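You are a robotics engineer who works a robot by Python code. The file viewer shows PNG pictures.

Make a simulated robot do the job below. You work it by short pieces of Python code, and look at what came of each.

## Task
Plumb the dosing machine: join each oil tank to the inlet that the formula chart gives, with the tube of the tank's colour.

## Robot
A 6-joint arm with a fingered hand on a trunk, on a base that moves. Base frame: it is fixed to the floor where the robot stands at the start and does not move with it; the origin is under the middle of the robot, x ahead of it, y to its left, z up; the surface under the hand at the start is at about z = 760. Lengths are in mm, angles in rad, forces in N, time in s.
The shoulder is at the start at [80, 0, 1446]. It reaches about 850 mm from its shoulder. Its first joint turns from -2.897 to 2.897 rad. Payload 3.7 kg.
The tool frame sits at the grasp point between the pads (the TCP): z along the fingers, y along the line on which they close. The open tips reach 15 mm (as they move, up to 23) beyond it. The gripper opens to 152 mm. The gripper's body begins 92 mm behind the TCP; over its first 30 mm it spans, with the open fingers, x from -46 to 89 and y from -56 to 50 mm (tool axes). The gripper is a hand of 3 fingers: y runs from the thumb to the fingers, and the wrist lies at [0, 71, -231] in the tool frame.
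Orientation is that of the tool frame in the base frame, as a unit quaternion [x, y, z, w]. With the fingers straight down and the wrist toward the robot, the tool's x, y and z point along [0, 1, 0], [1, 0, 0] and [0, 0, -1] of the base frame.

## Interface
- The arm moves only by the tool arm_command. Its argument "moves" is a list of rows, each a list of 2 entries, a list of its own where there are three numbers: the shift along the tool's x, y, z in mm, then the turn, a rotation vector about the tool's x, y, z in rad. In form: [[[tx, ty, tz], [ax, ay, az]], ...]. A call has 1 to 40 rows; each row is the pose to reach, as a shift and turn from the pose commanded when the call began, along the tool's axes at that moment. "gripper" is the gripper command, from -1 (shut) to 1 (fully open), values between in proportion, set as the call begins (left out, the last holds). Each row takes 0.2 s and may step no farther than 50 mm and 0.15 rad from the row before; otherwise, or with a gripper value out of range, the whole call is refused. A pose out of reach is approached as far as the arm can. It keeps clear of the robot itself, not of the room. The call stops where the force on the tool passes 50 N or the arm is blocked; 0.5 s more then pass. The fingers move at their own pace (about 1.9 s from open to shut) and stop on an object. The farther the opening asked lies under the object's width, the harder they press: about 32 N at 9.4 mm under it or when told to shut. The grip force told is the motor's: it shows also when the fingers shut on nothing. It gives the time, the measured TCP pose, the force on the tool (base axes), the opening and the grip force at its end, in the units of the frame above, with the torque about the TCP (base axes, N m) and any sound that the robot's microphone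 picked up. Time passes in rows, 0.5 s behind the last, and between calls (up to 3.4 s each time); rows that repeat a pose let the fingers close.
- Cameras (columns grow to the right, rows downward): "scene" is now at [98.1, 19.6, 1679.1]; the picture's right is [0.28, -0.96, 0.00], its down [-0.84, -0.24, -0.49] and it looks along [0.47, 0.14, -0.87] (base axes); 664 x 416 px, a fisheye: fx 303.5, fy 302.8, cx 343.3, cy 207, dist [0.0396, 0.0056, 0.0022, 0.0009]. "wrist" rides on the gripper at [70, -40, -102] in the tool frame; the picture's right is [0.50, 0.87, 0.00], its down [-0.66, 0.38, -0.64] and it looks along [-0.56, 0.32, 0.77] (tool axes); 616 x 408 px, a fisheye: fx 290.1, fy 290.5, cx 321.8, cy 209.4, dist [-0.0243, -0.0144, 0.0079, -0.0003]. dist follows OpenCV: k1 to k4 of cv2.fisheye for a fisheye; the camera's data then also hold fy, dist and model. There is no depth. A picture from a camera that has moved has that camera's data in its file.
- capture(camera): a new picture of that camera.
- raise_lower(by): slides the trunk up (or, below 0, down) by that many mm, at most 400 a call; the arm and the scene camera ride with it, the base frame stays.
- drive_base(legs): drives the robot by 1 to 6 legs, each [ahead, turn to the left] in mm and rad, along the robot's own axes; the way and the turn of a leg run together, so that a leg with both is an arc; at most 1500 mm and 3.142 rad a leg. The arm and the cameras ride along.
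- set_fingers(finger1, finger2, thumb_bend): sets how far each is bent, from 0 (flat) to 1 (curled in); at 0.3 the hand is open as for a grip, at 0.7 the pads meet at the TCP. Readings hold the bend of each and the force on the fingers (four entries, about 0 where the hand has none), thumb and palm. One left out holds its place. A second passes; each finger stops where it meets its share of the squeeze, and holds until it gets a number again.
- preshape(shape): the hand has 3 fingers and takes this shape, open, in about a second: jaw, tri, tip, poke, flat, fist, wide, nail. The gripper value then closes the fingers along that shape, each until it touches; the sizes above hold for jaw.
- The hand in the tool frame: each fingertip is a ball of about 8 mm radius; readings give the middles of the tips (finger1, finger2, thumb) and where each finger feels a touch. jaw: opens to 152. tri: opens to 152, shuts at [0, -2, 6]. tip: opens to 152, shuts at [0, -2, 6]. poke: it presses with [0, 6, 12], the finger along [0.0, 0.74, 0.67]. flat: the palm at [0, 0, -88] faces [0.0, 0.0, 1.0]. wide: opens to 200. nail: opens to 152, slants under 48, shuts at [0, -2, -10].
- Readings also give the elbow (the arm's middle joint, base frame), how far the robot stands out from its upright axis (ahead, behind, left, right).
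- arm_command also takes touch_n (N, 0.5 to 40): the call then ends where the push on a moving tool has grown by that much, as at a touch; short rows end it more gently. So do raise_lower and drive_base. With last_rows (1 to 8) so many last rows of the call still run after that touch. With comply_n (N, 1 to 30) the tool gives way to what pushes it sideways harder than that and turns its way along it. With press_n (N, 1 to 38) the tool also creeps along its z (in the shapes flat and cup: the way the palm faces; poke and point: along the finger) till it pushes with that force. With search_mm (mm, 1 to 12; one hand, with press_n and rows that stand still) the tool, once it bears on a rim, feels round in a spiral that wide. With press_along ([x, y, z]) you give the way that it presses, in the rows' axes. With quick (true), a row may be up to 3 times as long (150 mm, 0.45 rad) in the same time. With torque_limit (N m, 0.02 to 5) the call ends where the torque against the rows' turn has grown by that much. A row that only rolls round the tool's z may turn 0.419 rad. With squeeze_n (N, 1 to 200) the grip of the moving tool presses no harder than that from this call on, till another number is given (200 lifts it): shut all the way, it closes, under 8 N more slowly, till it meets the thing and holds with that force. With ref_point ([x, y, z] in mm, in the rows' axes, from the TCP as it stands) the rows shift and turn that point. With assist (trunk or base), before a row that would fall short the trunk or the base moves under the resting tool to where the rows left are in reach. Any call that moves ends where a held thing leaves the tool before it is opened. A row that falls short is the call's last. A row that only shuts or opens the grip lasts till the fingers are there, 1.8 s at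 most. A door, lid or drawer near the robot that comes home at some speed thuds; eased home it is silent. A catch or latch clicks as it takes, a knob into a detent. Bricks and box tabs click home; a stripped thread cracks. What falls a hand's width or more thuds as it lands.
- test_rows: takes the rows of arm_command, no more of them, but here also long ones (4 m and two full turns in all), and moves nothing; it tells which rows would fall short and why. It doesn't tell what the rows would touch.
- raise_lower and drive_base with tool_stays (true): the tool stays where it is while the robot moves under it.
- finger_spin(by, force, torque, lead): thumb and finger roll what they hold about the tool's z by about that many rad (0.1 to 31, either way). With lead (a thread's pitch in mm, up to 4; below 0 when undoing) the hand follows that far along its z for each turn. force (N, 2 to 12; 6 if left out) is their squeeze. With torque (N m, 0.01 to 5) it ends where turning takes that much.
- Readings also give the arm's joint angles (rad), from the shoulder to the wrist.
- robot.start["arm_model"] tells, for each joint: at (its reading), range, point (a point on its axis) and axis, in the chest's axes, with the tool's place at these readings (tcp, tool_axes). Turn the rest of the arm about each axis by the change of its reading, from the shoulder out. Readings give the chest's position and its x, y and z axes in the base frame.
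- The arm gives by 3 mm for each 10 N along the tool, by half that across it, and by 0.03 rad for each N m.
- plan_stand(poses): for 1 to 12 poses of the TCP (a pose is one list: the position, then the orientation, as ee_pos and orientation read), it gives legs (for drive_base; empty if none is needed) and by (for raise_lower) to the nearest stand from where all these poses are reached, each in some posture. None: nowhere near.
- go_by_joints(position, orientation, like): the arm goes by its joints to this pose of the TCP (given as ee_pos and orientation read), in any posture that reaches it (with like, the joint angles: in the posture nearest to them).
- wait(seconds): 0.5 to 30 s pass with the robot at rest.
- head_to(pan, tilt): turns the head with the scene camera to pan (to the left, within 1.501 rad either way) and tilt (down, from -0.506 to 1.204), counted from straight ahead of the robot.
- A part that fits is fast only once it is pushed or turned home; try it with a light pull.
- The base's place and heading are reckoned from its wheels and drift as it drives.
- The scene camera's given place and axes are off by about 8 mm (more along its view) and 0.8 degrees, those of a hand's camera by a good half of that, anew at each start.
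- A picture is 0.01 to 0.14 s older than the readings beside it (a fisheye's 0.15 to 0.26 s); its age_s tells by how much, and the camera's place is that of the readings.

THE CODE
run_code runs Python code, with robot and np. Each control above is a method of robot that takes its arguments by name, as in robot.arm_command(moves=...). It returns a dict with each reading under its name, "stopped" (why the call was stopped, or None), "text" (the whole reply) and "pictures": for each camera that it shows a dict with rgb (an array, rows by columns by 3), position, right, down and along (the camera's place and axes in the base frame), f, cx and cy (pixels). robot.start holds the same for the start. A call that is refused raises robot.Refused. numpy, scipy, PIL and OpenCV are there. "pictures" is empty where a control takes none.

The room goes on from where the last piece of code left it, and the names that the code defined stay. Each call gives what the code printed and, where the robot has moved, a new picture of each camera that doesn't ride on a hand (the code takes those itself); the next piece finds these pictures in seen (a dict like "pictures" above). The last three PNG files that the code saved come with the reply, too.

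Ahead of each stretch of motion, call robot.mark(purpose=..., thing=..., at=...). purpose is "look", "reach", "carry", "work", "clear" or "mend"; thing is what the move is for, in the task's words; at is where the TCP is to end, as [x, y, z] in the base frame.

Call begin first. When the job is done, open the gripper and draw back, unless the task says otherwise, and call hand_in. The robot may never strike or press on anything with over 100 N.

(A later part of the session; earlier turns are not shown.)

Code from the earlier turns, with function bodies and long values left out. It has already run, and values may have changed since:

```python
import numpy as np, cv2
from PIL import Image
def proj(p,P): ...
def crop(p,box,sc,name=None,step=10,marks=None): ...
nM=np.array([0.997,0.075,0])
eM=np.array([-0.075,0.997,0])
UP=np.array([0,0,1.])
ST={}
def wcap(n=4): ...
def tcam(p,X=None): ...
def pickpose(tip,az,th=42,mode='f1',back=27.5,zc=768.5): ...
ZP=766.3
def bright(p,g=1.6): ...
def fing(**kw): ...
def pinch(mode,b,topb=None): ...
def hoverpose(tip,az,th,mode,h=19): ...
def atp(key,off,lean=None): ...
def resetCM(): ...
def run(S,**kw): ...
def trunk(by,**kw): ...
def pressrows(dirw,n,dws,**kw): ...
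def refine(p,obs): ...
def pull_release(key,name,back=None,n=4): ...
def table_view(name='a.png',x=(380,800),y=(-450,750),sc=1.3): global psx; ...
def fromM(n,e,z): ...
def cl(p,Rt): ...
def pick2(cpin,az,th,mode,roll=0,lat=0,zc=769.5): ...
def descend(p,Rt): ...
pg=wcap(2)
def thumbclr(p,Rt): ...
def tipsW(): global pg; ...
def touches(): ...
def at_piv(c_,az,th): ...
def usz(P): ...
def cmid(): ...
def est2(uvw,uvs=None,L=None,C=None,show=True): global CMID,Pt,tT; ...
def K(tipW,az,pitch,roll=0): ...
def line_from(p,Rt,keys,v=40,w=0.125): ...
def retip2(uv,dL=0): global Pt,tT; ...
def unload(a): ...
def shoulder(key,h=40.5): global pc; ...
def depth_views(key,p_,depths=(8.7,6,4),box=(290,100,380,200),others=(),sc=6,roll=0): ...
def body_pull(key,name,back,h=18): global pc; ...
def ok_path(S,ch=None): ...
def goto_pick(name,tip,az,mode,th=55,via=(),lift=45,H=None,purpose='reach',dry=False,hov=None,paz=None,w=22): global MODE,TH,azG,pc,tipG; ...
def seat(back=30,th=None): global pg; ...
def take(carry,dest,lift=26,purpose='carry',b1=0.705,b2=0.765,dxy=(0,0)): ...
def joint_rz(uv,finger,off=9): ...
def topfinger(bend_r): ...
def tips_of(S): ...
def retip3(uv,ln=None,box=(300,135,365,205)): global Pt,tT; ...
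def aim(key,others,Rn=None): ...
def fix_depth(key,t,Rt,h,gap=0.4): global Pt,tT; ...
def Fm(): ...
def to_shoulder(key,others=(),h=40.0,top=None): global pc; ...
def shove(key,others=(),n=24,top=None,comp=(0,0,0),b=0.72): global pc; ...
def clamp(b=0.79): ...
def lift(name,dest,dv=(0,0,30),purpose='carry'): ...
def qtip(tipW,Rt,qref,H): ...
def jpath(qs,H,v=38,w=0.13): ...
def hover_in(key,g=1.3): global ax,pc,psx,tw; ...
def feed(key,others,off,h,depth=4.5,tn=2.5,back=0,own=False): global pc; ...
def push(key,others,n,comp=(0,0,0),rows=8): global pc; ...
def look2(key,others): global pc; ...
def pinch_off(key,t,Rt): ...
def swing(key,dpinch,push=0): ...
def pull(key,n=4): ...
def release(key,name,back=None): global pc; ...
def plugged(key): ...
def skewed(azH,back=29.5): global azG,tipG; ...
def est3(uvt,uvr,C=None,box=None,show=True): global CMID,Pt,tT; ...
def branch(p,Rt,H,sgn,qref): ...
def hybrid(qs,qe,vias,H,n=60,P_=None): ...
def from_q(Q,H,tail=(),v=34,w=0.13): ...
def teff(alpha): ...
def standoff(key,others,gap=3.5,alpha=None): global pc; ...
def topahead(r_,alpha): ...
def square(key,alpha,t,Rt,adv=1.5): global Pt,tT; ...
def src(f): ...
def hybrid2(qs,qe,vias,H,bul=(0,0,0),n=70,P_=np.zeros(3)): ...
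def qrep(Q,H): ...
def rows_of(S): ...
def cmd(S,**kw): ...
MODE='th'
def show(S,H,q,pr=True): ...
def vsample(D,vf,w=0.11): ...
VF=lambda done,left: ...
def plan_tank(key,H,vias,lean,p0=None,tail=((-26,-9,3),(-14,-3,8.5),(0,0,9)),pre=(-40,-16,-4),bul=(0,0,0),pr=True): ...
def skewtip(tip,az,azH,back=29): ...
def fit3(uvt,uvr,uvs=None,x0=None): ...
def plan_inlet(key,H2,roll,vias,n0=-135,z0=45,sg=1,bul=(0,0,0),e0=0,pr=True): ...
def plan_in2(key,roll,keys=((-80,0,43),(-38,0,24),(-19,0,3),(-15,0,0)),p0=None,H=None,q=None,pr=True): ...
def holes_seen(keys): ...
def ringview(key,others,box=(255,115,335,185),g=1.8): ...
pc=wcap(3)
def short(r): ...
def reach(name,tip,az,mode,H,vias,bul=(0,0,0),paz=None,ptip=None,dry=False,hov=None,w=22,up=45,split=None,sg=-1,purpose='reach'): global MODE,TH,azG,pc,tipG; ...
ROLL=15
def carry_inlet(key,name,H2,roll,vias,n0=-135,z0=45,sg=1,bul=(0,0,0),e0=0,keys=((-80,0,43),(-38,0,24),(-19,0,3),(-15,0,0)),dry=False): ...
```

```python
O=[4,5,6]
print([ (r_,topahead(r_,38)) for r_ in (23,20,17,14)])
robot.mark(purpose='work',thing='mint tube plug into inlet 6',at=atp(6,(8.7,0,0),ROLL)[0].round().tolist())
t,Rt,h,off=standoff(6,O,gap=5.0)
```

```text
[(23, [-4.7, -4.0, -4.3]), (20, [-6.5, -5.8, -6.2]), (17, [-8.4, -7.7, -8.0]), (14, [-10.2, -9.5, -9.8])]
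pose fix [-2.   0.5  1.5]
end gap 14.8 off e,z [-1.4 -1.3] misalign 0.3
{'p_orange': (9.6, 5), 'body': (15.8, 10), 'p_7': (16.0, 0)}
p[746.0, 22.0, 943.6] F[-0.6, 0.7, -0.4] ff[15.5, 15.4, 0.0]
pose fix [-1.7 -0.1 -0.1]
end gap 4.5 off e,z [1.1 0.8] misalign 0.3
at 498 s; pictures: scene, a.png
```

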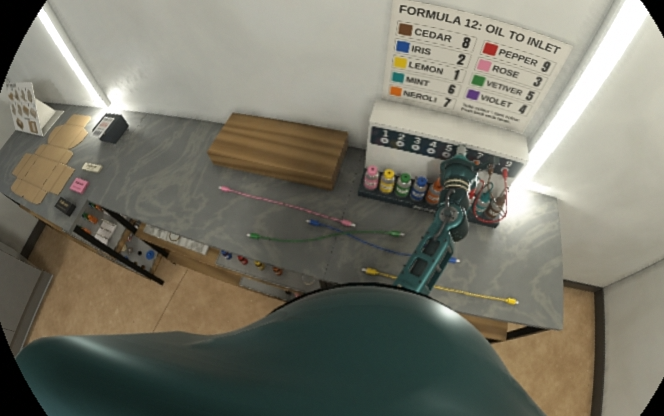

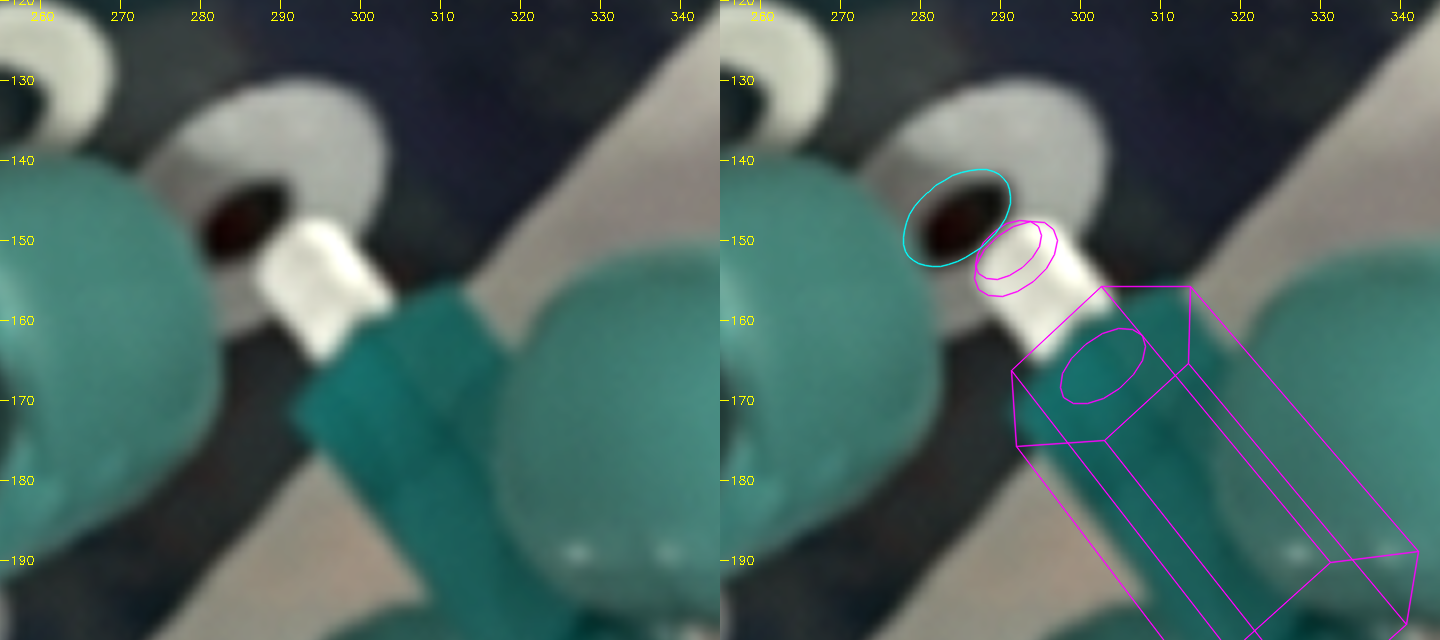

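```python
O=[4,5]
t,Rt,h,off=feed(6,O,off,h,depth=4.2); print(Fm())
```

```text
p[751.6, 24.4, 944.4] F[0.0, 0.0, 0.7] ff[15.5, 15.8, 0.0] STOP in row 9: the force on the tool changed by as much as was aske
0 touch u,s,z [ 0.5 -6.1  2.2] | 6.5 world [ 1.8  5.6 -2.7]
1 touch u,s,z [0.5 6.5 0.7] | 6.6 world [ 1.1 -6.2  1.9]
pose fix [0.3 0.  0.5]
end gap -3.8 off e,z [-0.5 -0.5] misalign 0.2
[0.  0.  0.7]
at 500 s; pictures: scene, a.png
```

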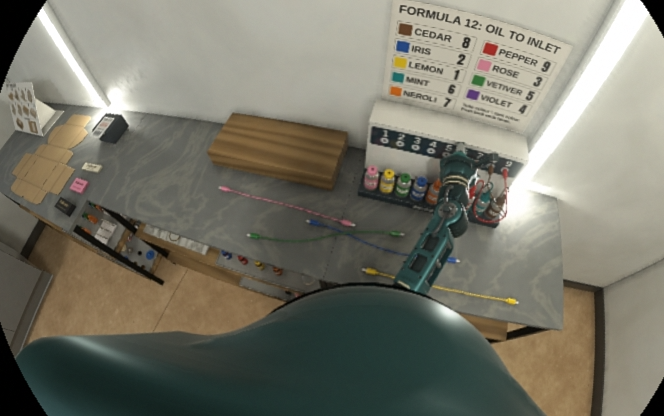

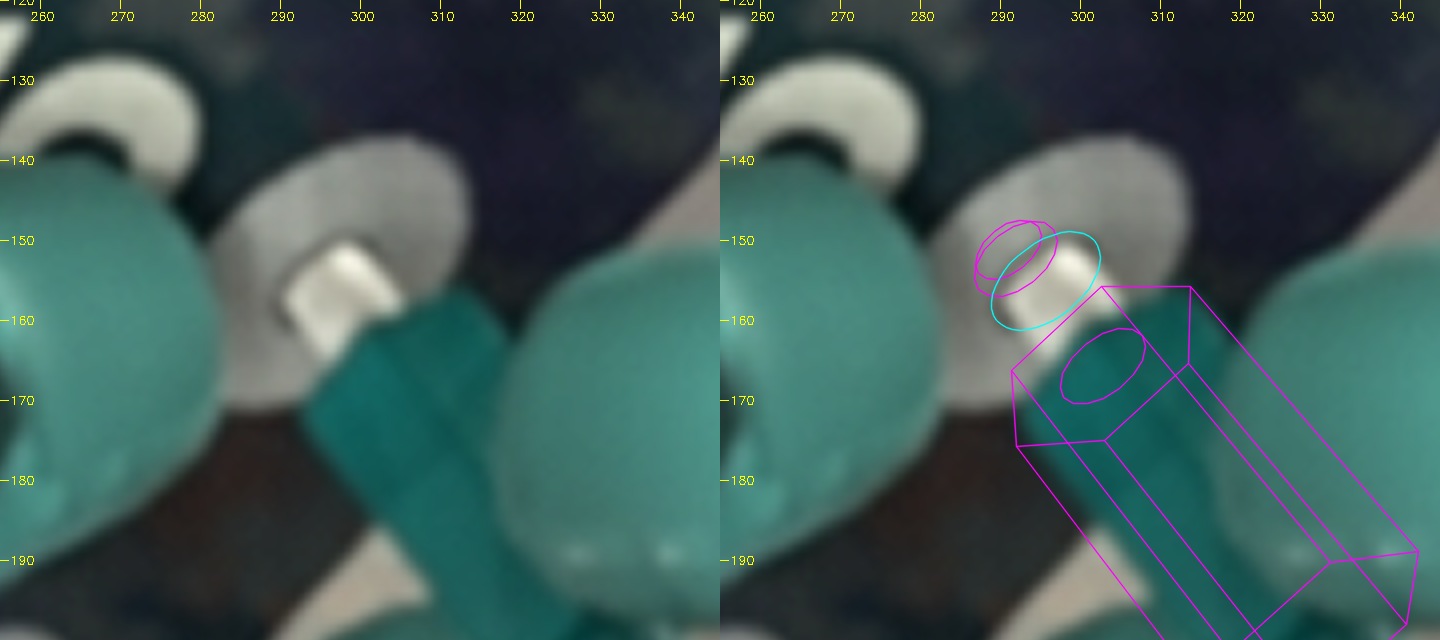

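```python
fing(thumb_bend=0.695); print(ST['tips'][2],Fm())
r=push(6,O,9,comp=-eM*0.3-UP*0.3)
```

```text
p[751.6, 24.4, 944.4] F[-0.6, -0.2, -0.2] ff[15.4, 15.7, 0.2]
[  0.3 -10.9   5.9] [-0.6 -0.1 -0.2]
p[756.3, 24.6, 943.7] F[-7.3, 0.6, 0.5] ff[15.5, 16.1, 0.7]
0 touch u,s,z [ 0.1 -5.6  1.4] | 5.8 world [ 1.   5.2 -2.4]
1 touch u,s,z [ 0.9  5.6 -0.2] | 5.7 world [ 0.6 -5.1  2.4]
2 touch u,s,z [-5.  -0.2  5.5] | 7.4 world [ 1.4 -1.9 -7. ]
moved n,e,z [ 4.7 -0.2 -0.7] F [-7.2  1.2  0.5]
pose fix [-0.2  0.6  0.5]
end gap -8.0 off e,z [-0.5  0.4] misalign 0.3
at 503 s; pictures: scene, a.png
```

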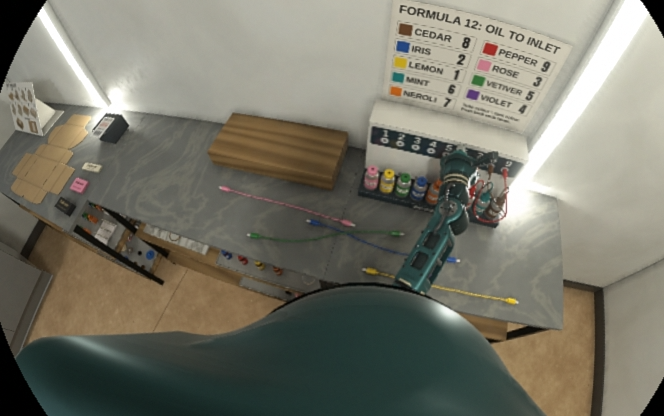

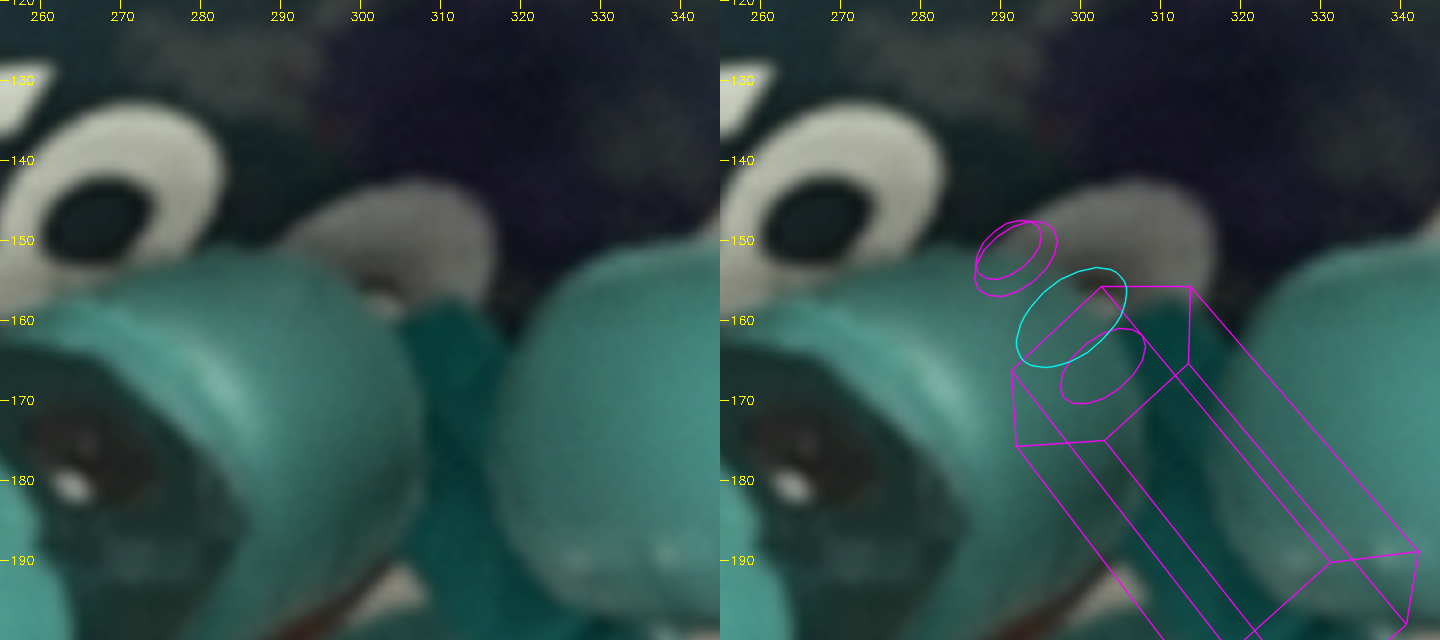

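```python
pinch(MODE,0.82,0.71)
r=push(6,O,17,comp=eM*0.3); print(ST['tips'].tolist())
```

```text
p[757.4, 23.1, 946.1] F[-3.8, 0.6, 1.3] ff[13.8, 13.8, 2.1]
p[761.1, 23.8, 944.7] F[-14.7, 0.5, 1.3] ff[16.0, 16.6, 2.2]
0 touch u,s,z [-3.8 -4.   5.8] | 8.0 world [ 2.2  2.  -7.4]
1 touch u,s,z [-2.1  4.8  5.1] | 7.3 world [ 3.  -5.9 -3.2]
2 touch u,s,z [-1.9 -2.4  7. ] | 7.6 world [ 4.3  0.8 -6.2]
moved n,e,z [ 3.7  0.4 -1.4] F [-14.6   1.8   1.3]
pose fix [0.1 0.  1. ]
end gap -12.7 off e,z [ 0.6 -0.8] misalign 0.3
[[11.1, 6.0, 2.3], [-11.0, 5.5, 2.8], [0.5, -8.2, 7.0]]
at 506 s; pictures: scene, a.png
```

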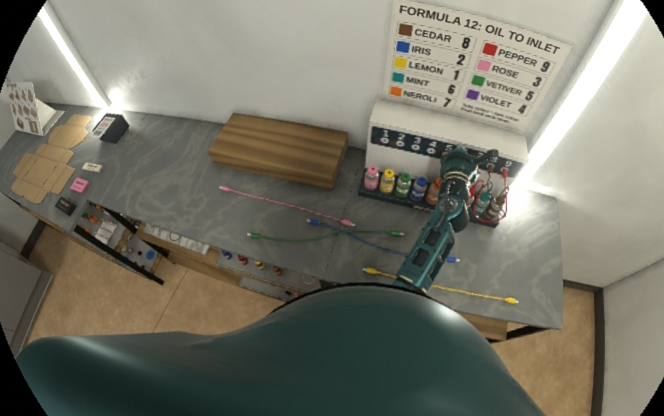

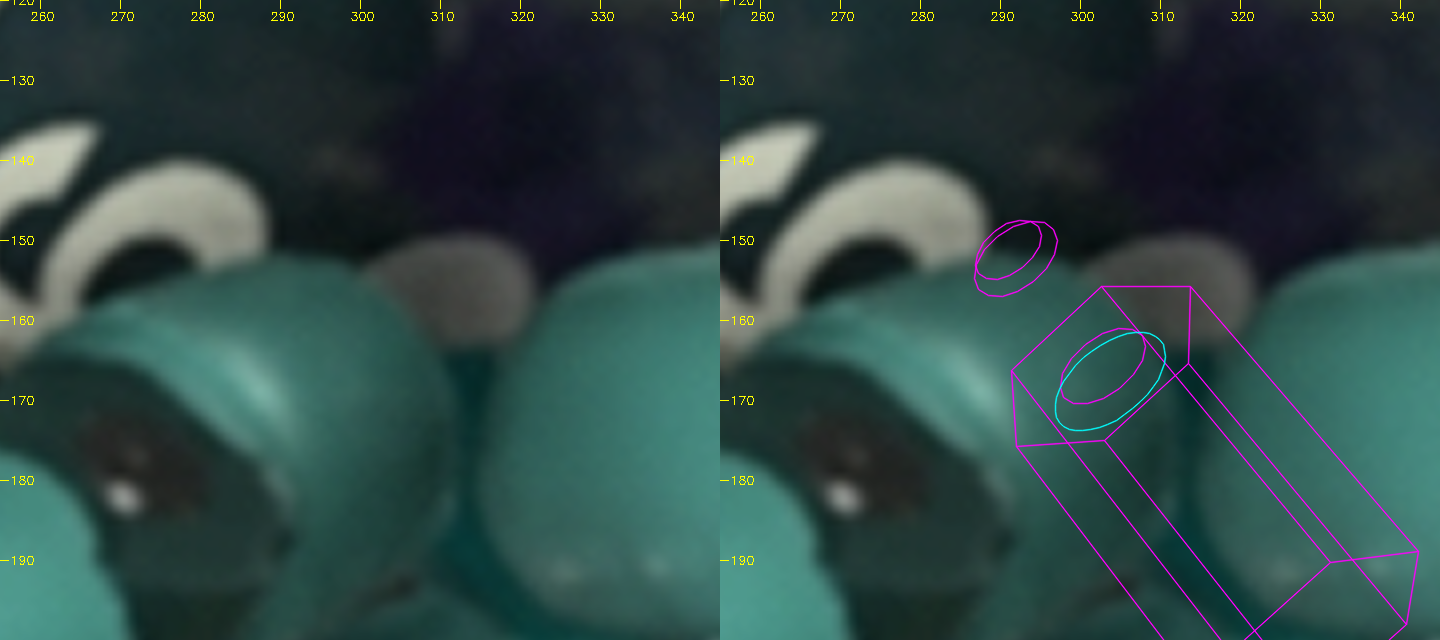

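```python
r=push(6,O,20,comp=eM*0.6+UP*0.3,rows=7); print(ST['tips'].tolist())
```

```text
p[767.5, 23.8, 946.2] F[-15.9, -1.7, 1.5] ff[16.4, 15.9, 15.3]
0 touch u,s,z [-4.1 -5.   5. ] | 8.2 world [ 1.3  3.  -7.5]
1 touch u,s,z [-3.   4.7  4.9] | 7.4 world [ 2.3 -6.  -3.8]
2 touch u,s,z [ 2.5 -1.7  5.7] | 6.5 world [ 6.   1.4 -1.9]
moved n,e,z [ 6.4 -0.5  1.5] F [-16.   -0.3   1.5]
pose fix [0.4 0.5 0.8]
end gap -18.2 off e,z [-0.2 -1.2] misalign 0.3
[[11.1, 6.0, 2.3], [-11.0, 5.5, 2.8], [0.6, -3.7, 3.6]]
at 508 s; pictures: scene, a.png
```

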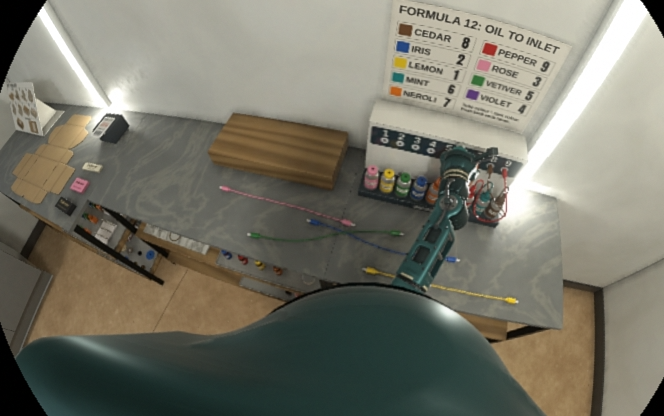

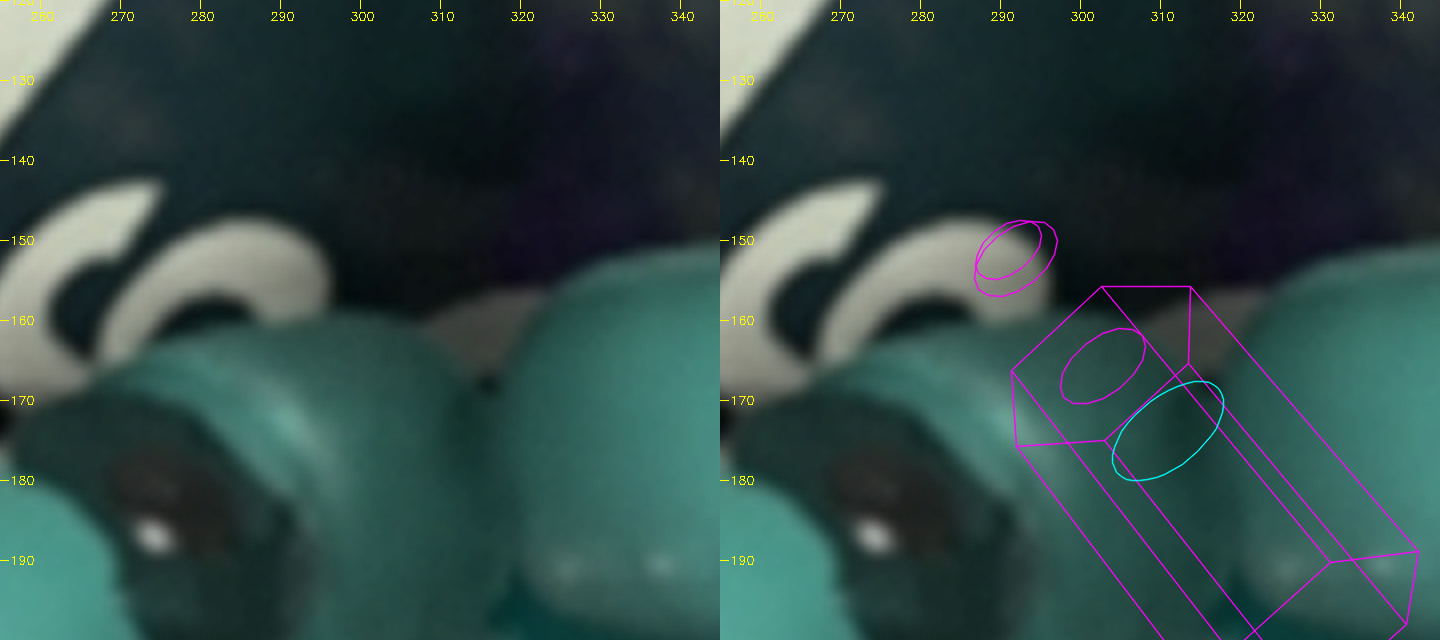

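```python
robot.mark(purpose='mend',thing='mint tube plug in inlet 6',at=(ST['p']-nM*22).round().tolist())
to_shoulder(6,O,top=0.62); print(ST['tips'].tolist())
```

```text
p[764.4, 24.1, 945.3] F[1.6, -1.2, 2.5] ff[15.7, 15.2, 6.1]
p[761.8, 24.5, 946.0] F[0.6, 0.6, 2.4] ff[0.1, 0.0, 1.6]
pose fix [0.1 0.  0.6]
move n,e,z [-24.6  -1.6  -3.4]
p[737.7, 20.7, 940.1] F[0.9, -0.2, 1.6] ff[0.1, 0.0, 0.1]
no touch
p[739.3, 20.4, 941.1] F[0.7, 0.4, 0.5] ff[0.0, 0.0, 0.1] HEARD snap
pose fix [-0.2  0.1 -0. ]
[[18.1, 10.2, 6.0], [-17.9, 10.2, 6.0], [0.2, -24.4, 5.8]]
at 513 s; pictures: scene, a.png
```

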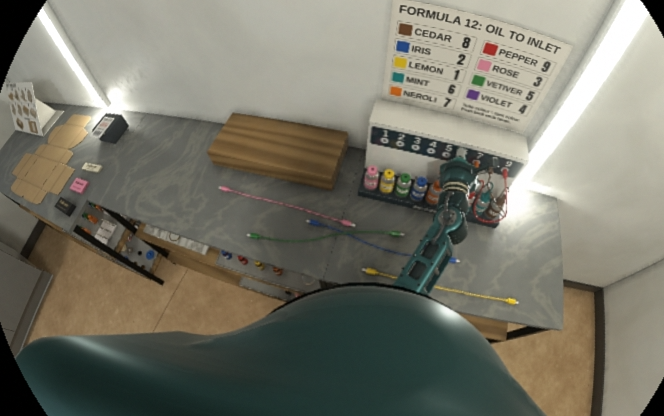

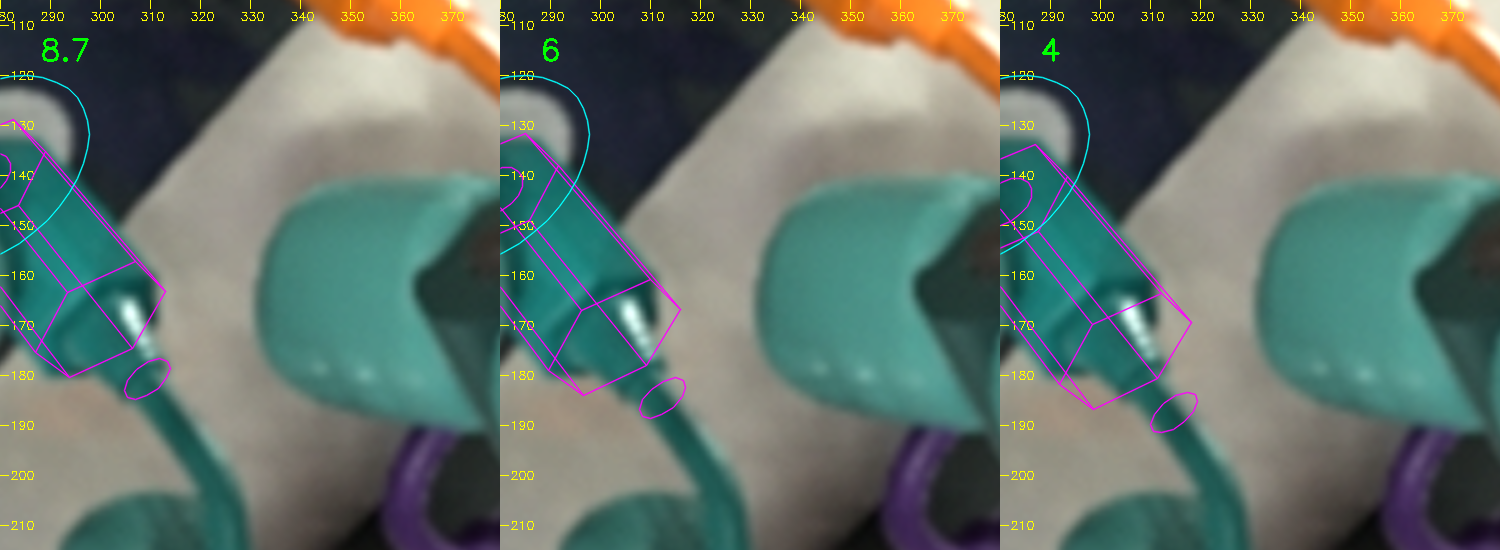

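```python
pc=wcap(6)
Image.fromarray(depth_views(6,pc,(8.7,7.2),box=(255,112,335,200),others=holes_seen(O),sc=9,roll=0)).save('a.png')
Image.fromarray(cv2.resize(bright(pc,1.1)['rgb'],None,fx=1.8,fy=1.8,interpolation=cv2.INTER_CUBIC)).save('b.png')
```

```text
pose fix [-0.2  0.1 -0. ]
at 513 s; pictures: a.png, b.png
```

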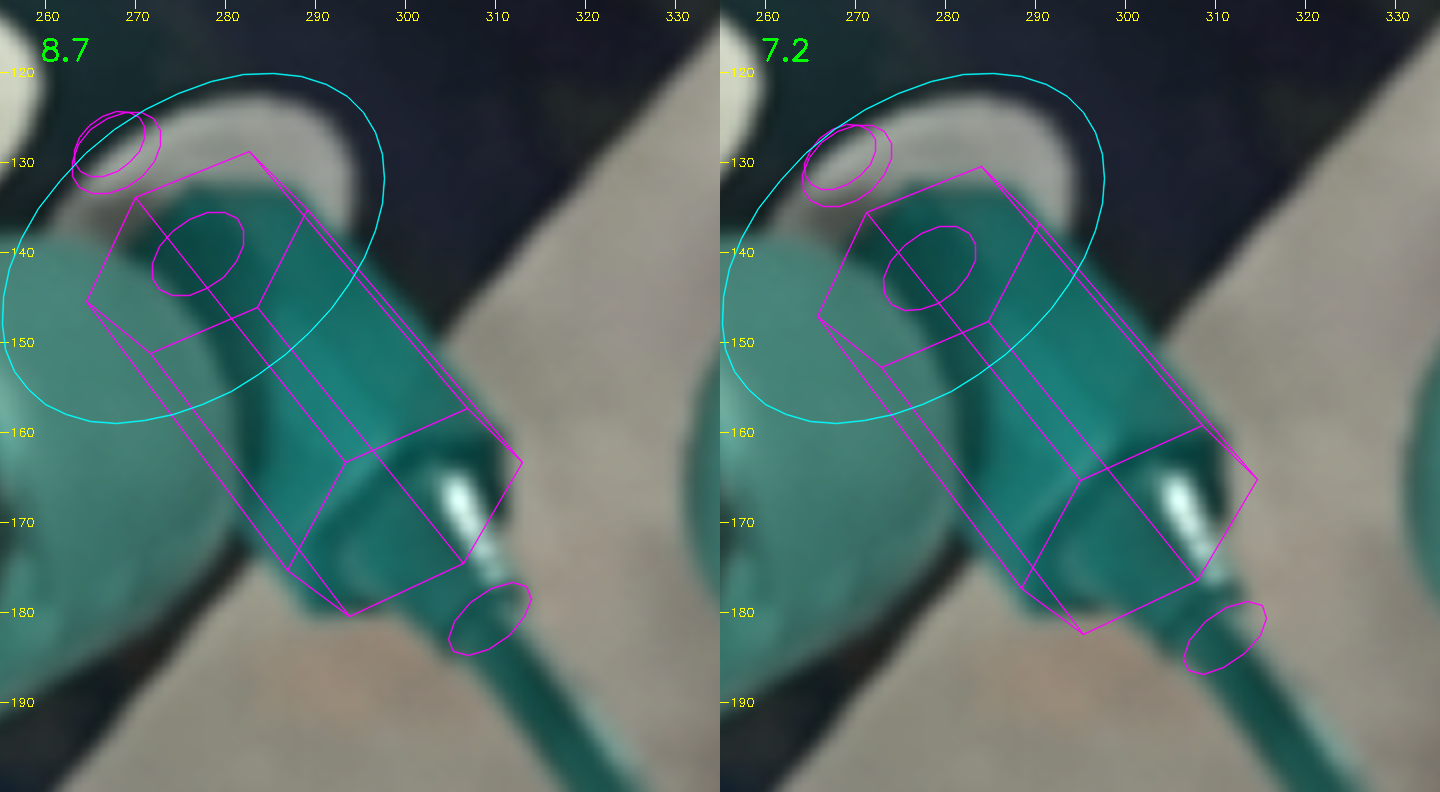

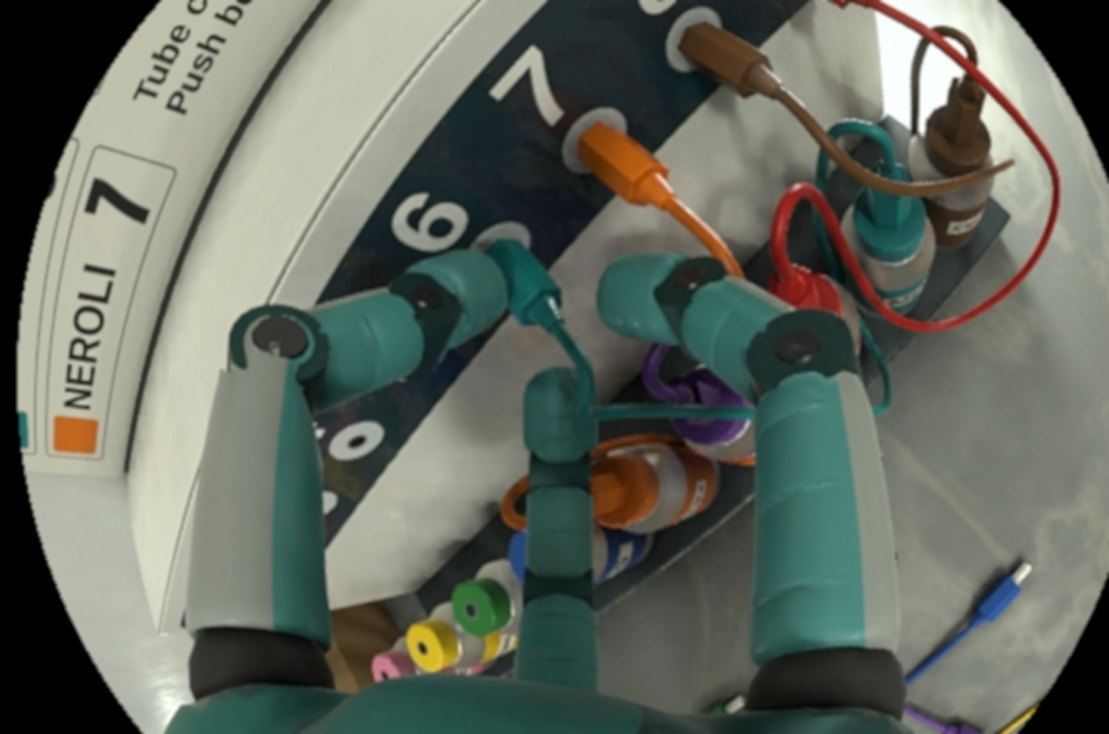

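```python
robot.mark(purpose='work',thing='mint tube plug in inlet 6',at=(ST['p']+nM*6).round().tolist())
r=shove(6,O,n=20,top=0.63); print(ST['tips'].tolist())
Image.fromarray(depth_views(6,pc,(8.7,7.2),box=(262,118,342,206),others=holes_seen(O),sc=9,roll=0)).save('a.png')
```

```text
p[737.7, 20.7, 940.9] F[-1.5, 0.1, -0.6] ff[0.0, 0.0, 0.0]
p[746.1, 21.4, 940.3] F[-16.3, -2.6, -1.7] ff[0.1, 0.1, 0.1]
no touch
moved n,e,z [ 8.4 -0.  -0.6] F [-16.5  -1.2  -1.7]
pose fix [0.3 0.4 0.7]
[[7.9, 4.8, 4.6], [-7.3, 4.6, 5.5], [0.1, -20.1, 5.6]]
pose fix [0.3 0.4 0.7]
at 516 s; pictures: scene, a.png
```

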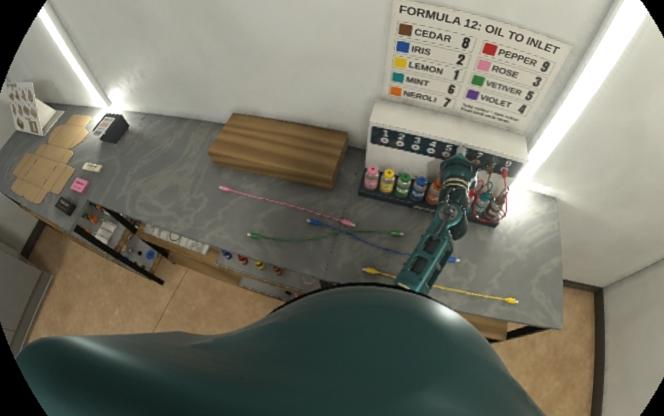

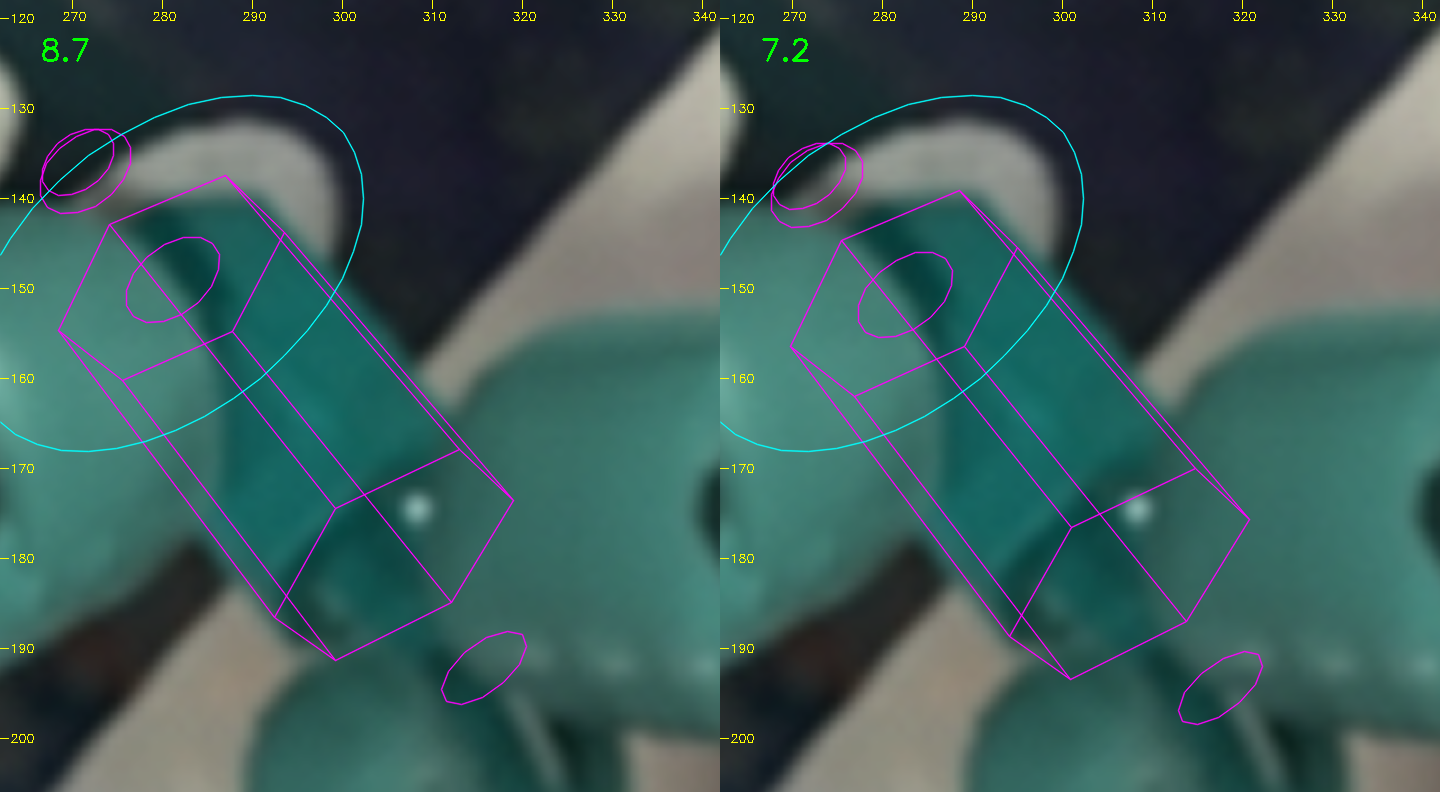

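```python
release(6,'mint tube'); table_view('b.png',x=(380,760),y=(-330,750),sc=1.45)
Image.fromarray(cv2.resize(bright(pc,1.1)['rgb'],None,fx=1.8,fy=1.8,interpolation=cv2.INTER_CUBIC)).save('c.png')
```

```text
p[741.3, 19.2, 940.7] F[-0.8, -1.3, -1.5] ff[0.0, 0.0, 0.1]
p[741.8, 19.3, 940.2] F[0.7, 0.1, 0.7] ff[0.0, 0.0, 0.0]
rows 5 margin 0.45 clear 12.2 dq 0.11 q end [ 0.355  0.084  0.     1.915 -2.385  0.505 -0.974]
p[693.4, 29.9, 986.7] F[-0.8, -0.4, 0.7] ff[0.0, 0.0, 0.0]
at 520 s; pictures: scene, a.png, b.png, c.png
```

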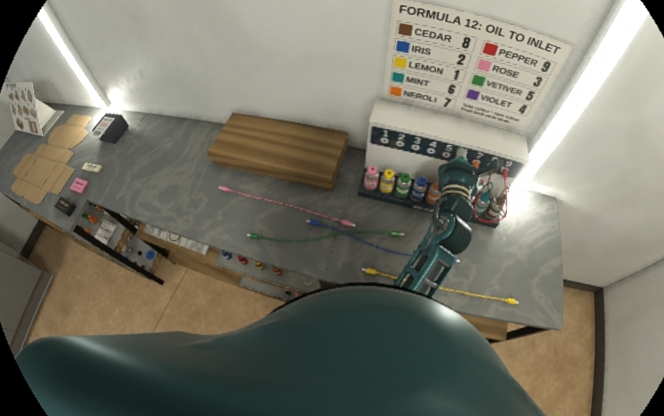

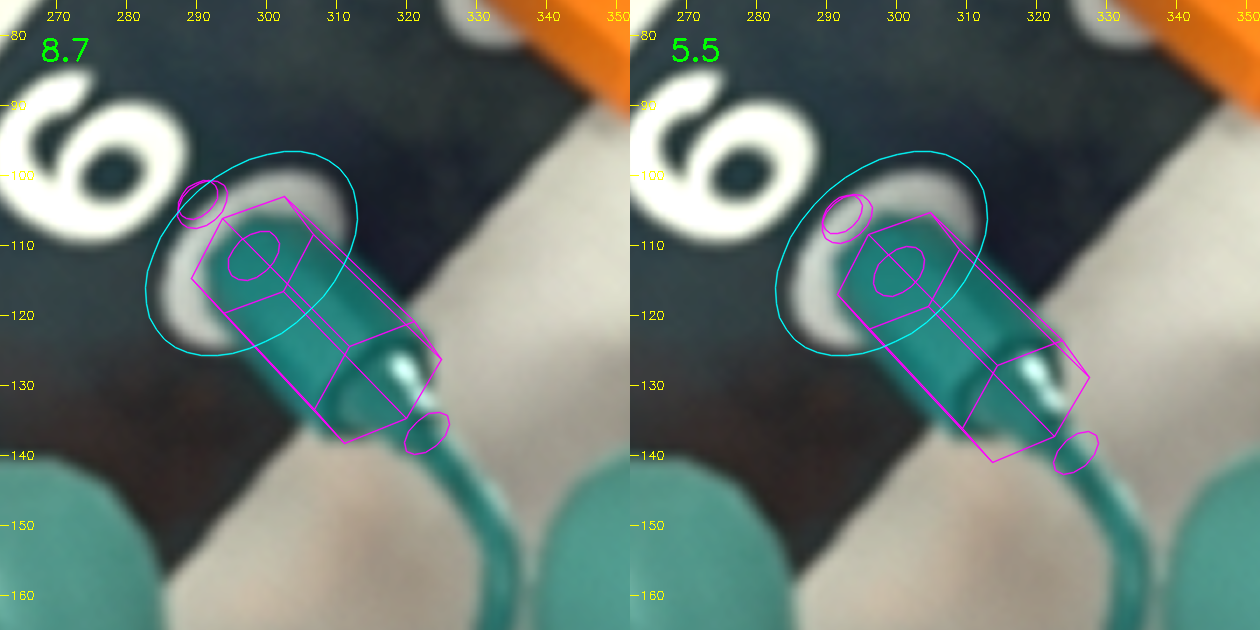

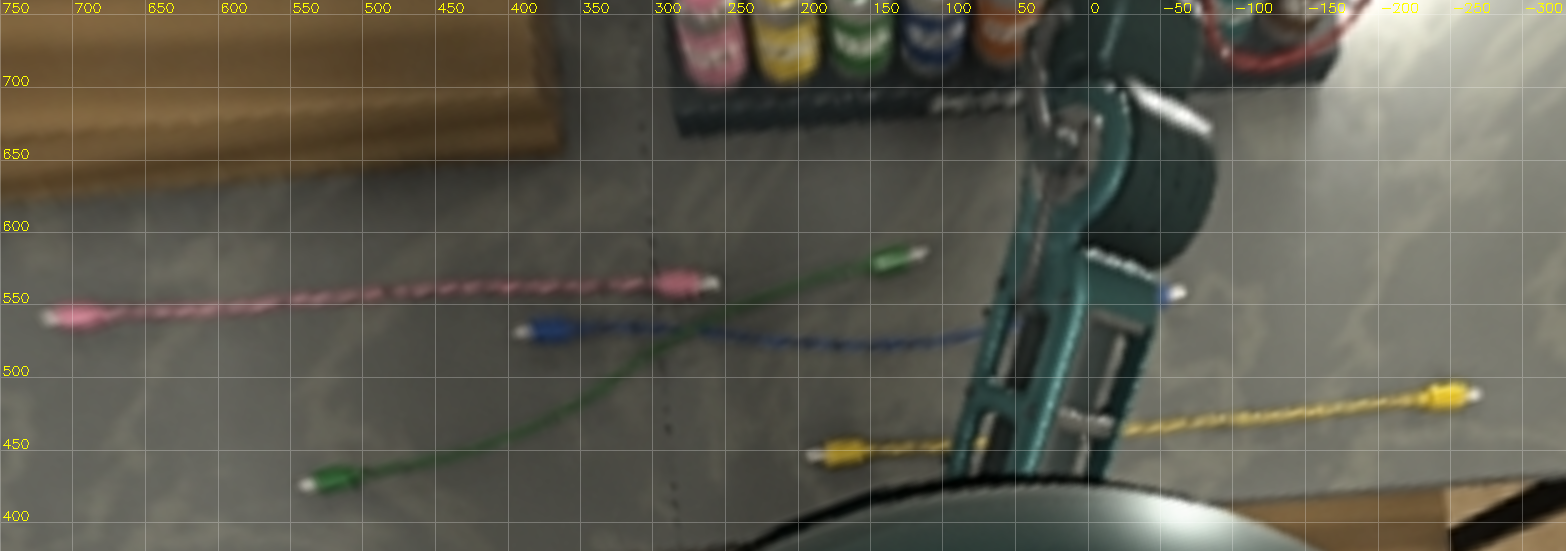

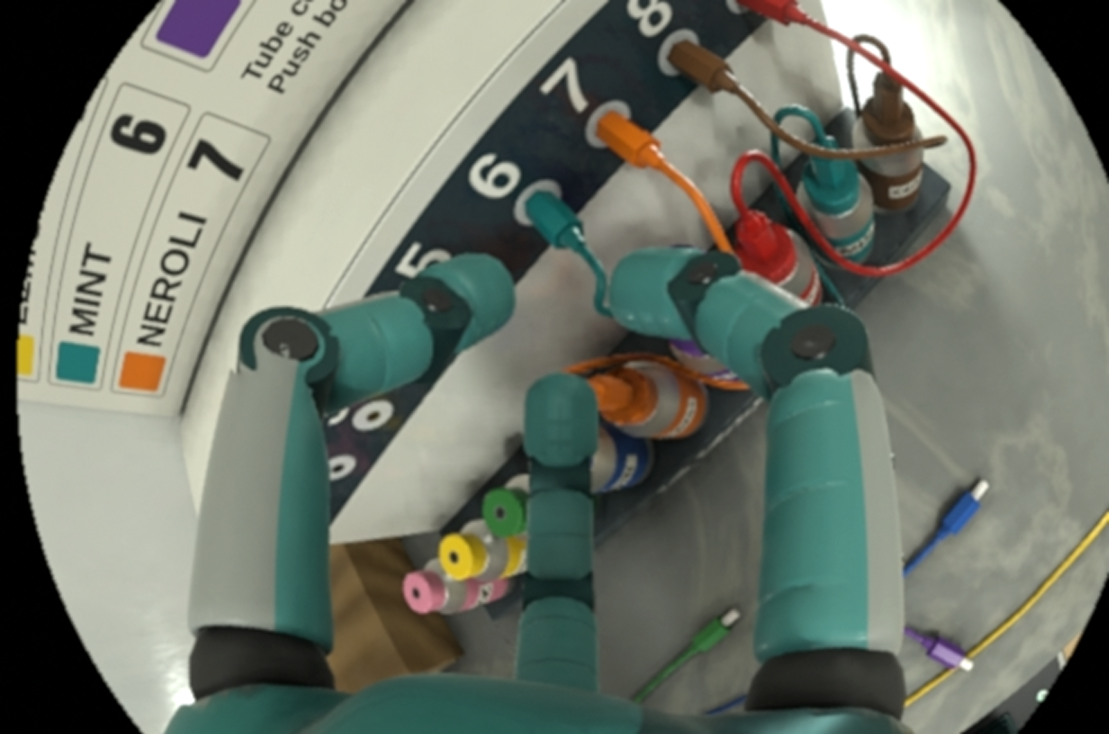

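```python
tipGn=np.array([426.5,536,ZP]); azGn=100
pk,Rh=pickpose(tipGn,azGn,55,'th',30,769.8)
for Ht in (1230,1280,1330): print(Ht,branch(pk,Rh,Ht,-1,None))
print(ST['ch'],ST['r'].get('stands out'), [k for k in ST['r'].keys()])
reach('green tube',tipGn,azGn,'th',ST['ch'][2],[(610,70,990),(520,300,930)],bul=(-0.7,-1,0),split=46,dry=True)
```

```text
1230 [-0.38   0.127  0.     1.425  1.667 -1.301  1.527]
1280 [-0.38   0.17   0.     1.172  1.722 -1.327  1.311]
1330 [-0.38   0.271  0.     0.808  1.78  -1.374  1.046]
[  86.   128.9 1328.7] [629.0, 268.0, 304.0, 304.0] ['stopped', 'text', 'clock', 'ee_pos', 'orientation', 'wrist_force', 'torque', 'width', 'gripper_force', 'shape', 'bend', 'finger forces', 'fingertips', 'joint angles', 'elbow', "joints allow a turn about the tool's z of", 'trunk travel left (down, up)', 'robot x, y, heading', 'stands out', 'chest position', 'chest axes', 'head pan, tilt', 'pictures']
turn,margin,clear (np.float64(6.1), np.float64(0.36), np.float64(62.0)) pick {'table': (7.5, 0), 'wood': (123.8, 39), 'tanks': (158.4, 43)} drop 0
0 [687.  32. 988.] [ 0.348  0.044  0.     1.933 -2.363  0.439 -0.957] 0.5 65
1 [674.  36. 988.] [ 0.333 -0.018  0.     1.957 -2.331  0.312 -0.904] 0.53 74
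2 [660.  41. 989.] [ 0.312 -0.077  0.     1.975 -2.297  0.186 -0.85 ] 0.57 83
3 [647.  47. 990.] [ 0.286 -0.131  0.     1.988 -2.259  0.062 -0.794] 0.58 94
4 [634.  53. 990.] [ 0.254 -0.179  0.     1.996 -2.213 -0.06  -0.741] 0.57 105
5 [623.  60. 990.] [ 0.215 -0.22   0.     1.999 -2.168 -0.179 -0.683] 0.57 114
6 [613.  67. 990.] [ 0.169 -0.253  0.     1.997 -2.118 -0.296 -0.625] 0.57 120
7 [606.  75. 990.] [ 0.117 -0.278  0.     1.991 -2.063 -0.408 -0.567] 0.57 125
8 [598.  84. 989.] [ 0.059 -0.299  0.     1.984 -2.005 -0.517 -0.507] 0.58 129
9 [592.  94. 988.] [-0.006 -0.315  0.     1.978 -1.942 -0.622 -0.448] 0.59 135
10 [585. 106. 986.] [-0.076 -0.328  0.     1.973 -1.876 -0.723 -0.388] 0.59 141
11 [579. 118. 984.] [-0.15  -0.337  0.     1.969 -1.805 -0.818 -0.328] 0.6 149
12 [574. 131. 981.] [-0.226 -0.343  0.     1.968 -1.732 -0.908 -0.268] 0.6 151
13 [569. 144. 977.] [-0.303 -0.346  0.     1.97  -1.654 -0.993 -0.208] 0.6 144
14 [564. 158. 974.] [-0.379 -0.345  0.     1.974 -1.574 -1.072 -0.148] 0.59 132
15 [559. 172. 970.] [-0.452 -0.341  0.     1.982 -1.49  -1.146 -0.089] 0.58 122
16 [555. 186. 966.] [-0.52  -0.334  0.     1.993 -1.404 -1.213 -0.031] 0.57 113
17 [551. 200. 962.] [-0.581 -0.325  0.     2.007 -1.316 -1.276  0.027] 0.56 106
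18 [547. 215. 957.] [-0.635 -0.313  0.     2.023 -1.225 -1.332  0.084] 0.54 102
19 [545. 222. 955.] [-0.659 -0.306  0.     2.032 -1.18  -1.358  0.112] 0.53 100
20 [543. 228. 953.] [-0.681 -0.299  0.     2.041 -1.135 -1.382  0.139] 0.52 99
21 [539. 242. 949.] [-0.717 -0.284  0.     2.06  -1.044 -1.427  0.192] 0.51 98
22 [535. 254. 945.] [-0.745 -0.268  0.     2.079 -0.951 -1.467  0.245] 0.49 99
23 [531. 267. 941.] [-0.765 -0.251  0.     2.1   -0.856 -1.503  0.298] 0.47 103
24 [527. 279. 937.] [-0.777 -0.234  0.     2.12  -0.759 -1.534  0.35 ] 0.45 107
25 [523. 291. 933.] [-0.782 -0.217  0.     2.14  -0.659 -1.562  0.403] 0.43 114
26 [519. 303. 929.] [-0.779 -0.201  0.     2.16  -0.557 -1.586  0.455] 0.41 121
27 [515. 314. 925.] [-0.77  -0.186  0.     2.176 -0.451 -1.606  0.507] 0.39 121
28 [510. 325. 921.] [-0.756 -0.17   0.     2.189 -0.343 -1.622  0.559] 0.38 119
29 [506. 336. 917.] [-0.736 -0.154  0.     2.197 -0.232 -1.634  0.612] 0.37 118
30 [502. 348. 913.] [-0.711 -0.138  0.     2.2   -0.118 -1.642  0.664] 0.37 118
31 [498. 359. 909.] [-0.683 -0.123  0.     2.197 -0.002 -1.646  0.717] 0.36 118
32 [494. 370. 905.] [-0.652 -0.107  0.     2.187  0.115 -1.646  0.768] 0.36 119
33 [490. 380. 900.] [-0.619 -0.091  0.     2.171  0.233 -1.643  0.818] 0.36 118
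34 [486. 391. 896.] [-0.585 -0.075  0.     2.147  0.349 -1.636  0.867] 0.37 117
35 [482. 401. 891.] [-0.551 -0.059  0.     2.117  0.464 -1.626  0.915] 0.38 116
36 [478. 410. 887.] [-0.517 -0.042  0.     2.079  0.577 -1.613  0.96 ] 0.39 116
37 [475. 420. 883.] [-0.486 -0.026  0.     2.035  0.687 -1.598  1.004] 0.41 110
38 [472. 428. 879.] [-0.457 -0.008  0.     1.985  0.793 -1.582  1.045] 0.43 104
39 [469. 437. 875.] [-0.43   0.009  0.     1.929  0.895 -1.564  1.084] 0.44 99
40 [466. 444. 872.] [-0.407  0.027  0.     1.867  0.994 -1.544  1.122] 0.46 94
41 [463. 452. 868.] [-0.387  0.045  0.     1.801  1.088 -1.524  1.157] 0.48 89
42 [461. 459. 865.] [-0.37   0.064  0.     1.73   1.18  -1.504  1.191] 0.5 85
43 [458. 466. 862.] [-0.356  0.082  0.     1.656  1.267 -1.482  1.223] 0.52 82
44 [456. 472. 858.] [-0.346  0.101  0.     1.578  1.352 -1.461  1.253] 0.55 79
45 [454. 478. 855.] [-0.338  0.12   0.     1.498  1.434 -1.439  1.282] 0.57 77
46 [451. 484. 853.] [-0.334  0.139  0.     1.416  1.514 -1.416  1.311] 0.59 75
47 [449. 490. 850.] [-0.333  0.158  0.     1.332  1.592 -1.393  1.338] 0.61 73
48 [447. 495. 847.] [-0.335  0.177  0.     1.247  1.669 -1.37   1.365] 0.64 72
49 [447. 497. 821.] [-0.337  0.217  0.     1.067  1.722 -1.377  1.259] 0.63 47
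50 [447. 497. 801.] [-0.336  0.256  0.     0.922  1.741 -1.394  1.153] 0.61 26
rows 51 margin 0.36 clear 26.5 dq 0.18 q end [-0.336  0.256  0.     0.922  1.741 -1.394  1.153]
at 520 s; pictures: none, as the robot has not moved
```

```python
ph,Rh=hoverpose(tipGn,azGn,55,'th'); H0=ST['ch'][2]
Q=hybrid2(ST['q'].copy(),branch(ph+[0,0,45],Rh,H0,-1,None),[(610,70,990),(520,300,930)],H0,(-0.7,-1,0),n=100)
S=from_q(Q,H0,[(ph,Rh),(pk,Rh)],v=55,w=0.19); resetCM(); print(len(S)); r=robot.test_rows(moves=rows_of(S)); print(r['text'][:300])
if r['text'].startswith('every'):
    reach('green tube',tipGn,azGn,'th',H0,[(610,70,990),(520,300,930)],bul=(-0.7,-1,0),split=46)
```

```text
35
every row is in reach
fingertips at the last pose, as now bent (base frame): [[452.0, 508.0, 773.0], [413.0, 501.0, 773.0], [429.0, 524.0, 801.0]]
turn,margin,clear (np.float64(6.1), np.float64(0.36), np.float64(62.0)) pick {'table': (7.5, 0), 'wood': (123.8, 39), 'tanks': (158.4, 43)} drop 0
rows 51 margin 0.36 clear 26.5 dq 0.18 q end [-0.336  0.256  0.     0.922  1.741 -1.394  1.153]
p[545.5, 221.1, 957.3] F[0.3, 0.3, 0.9] ff[0.0, 0.0, 0.1]
p[444.1, 498.4, 802.4] F[-0.6, -1.1, 0.3] ff[0.0, 0.0, 0.0]
plug [426.5 537.8 766.5] az 103.0 moved [-0.   1.8]
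at 531 s; pictures: scene, a.png
```

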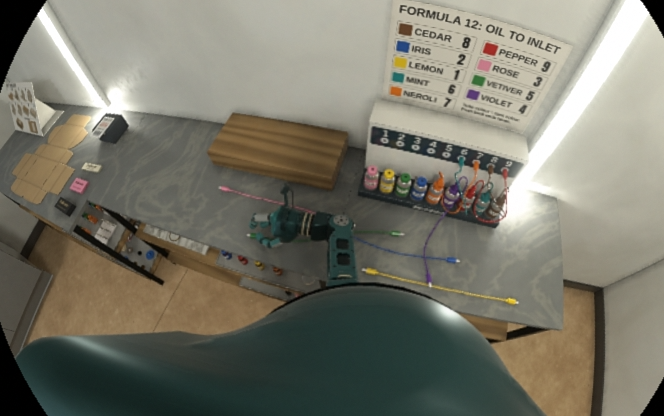

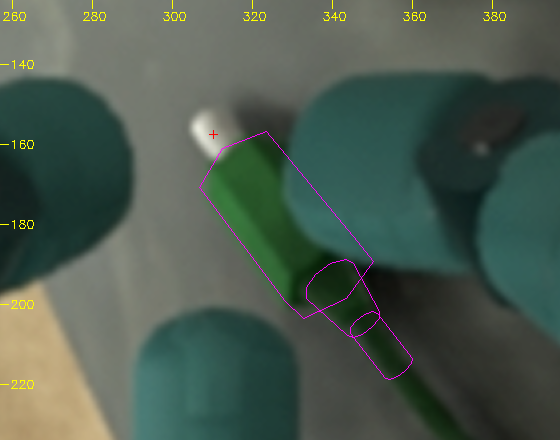

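```python
azG=102.0
W=seat(back=29.5)
Image.fromarray(crop(bright(pg,1.5),(240,110,400,250),5)).save('a.png')
```

```text
p[434.6, 507.8, 780.8] F[-0.1, -0.3, 1.1] ff[0.5, 0.3, 0.0] STOP in row 14: the force on the tool changed by as much as was ask
down err [ 2.3 -2.6 -1.1]
0 touch u,s,z [-7.7  3.1  5.1] | 9.7 world [ 3.1  0.4 -9.2]
tipsW [[450.4, 511.3, 769.4], [418.7, 504.6, 770.2]] dist 32.3
in plug frame [[31.0, -17.9, 3.0], [30.9, 14.4, 3.7]]
at 535 s; pictures: scene, a.png
```

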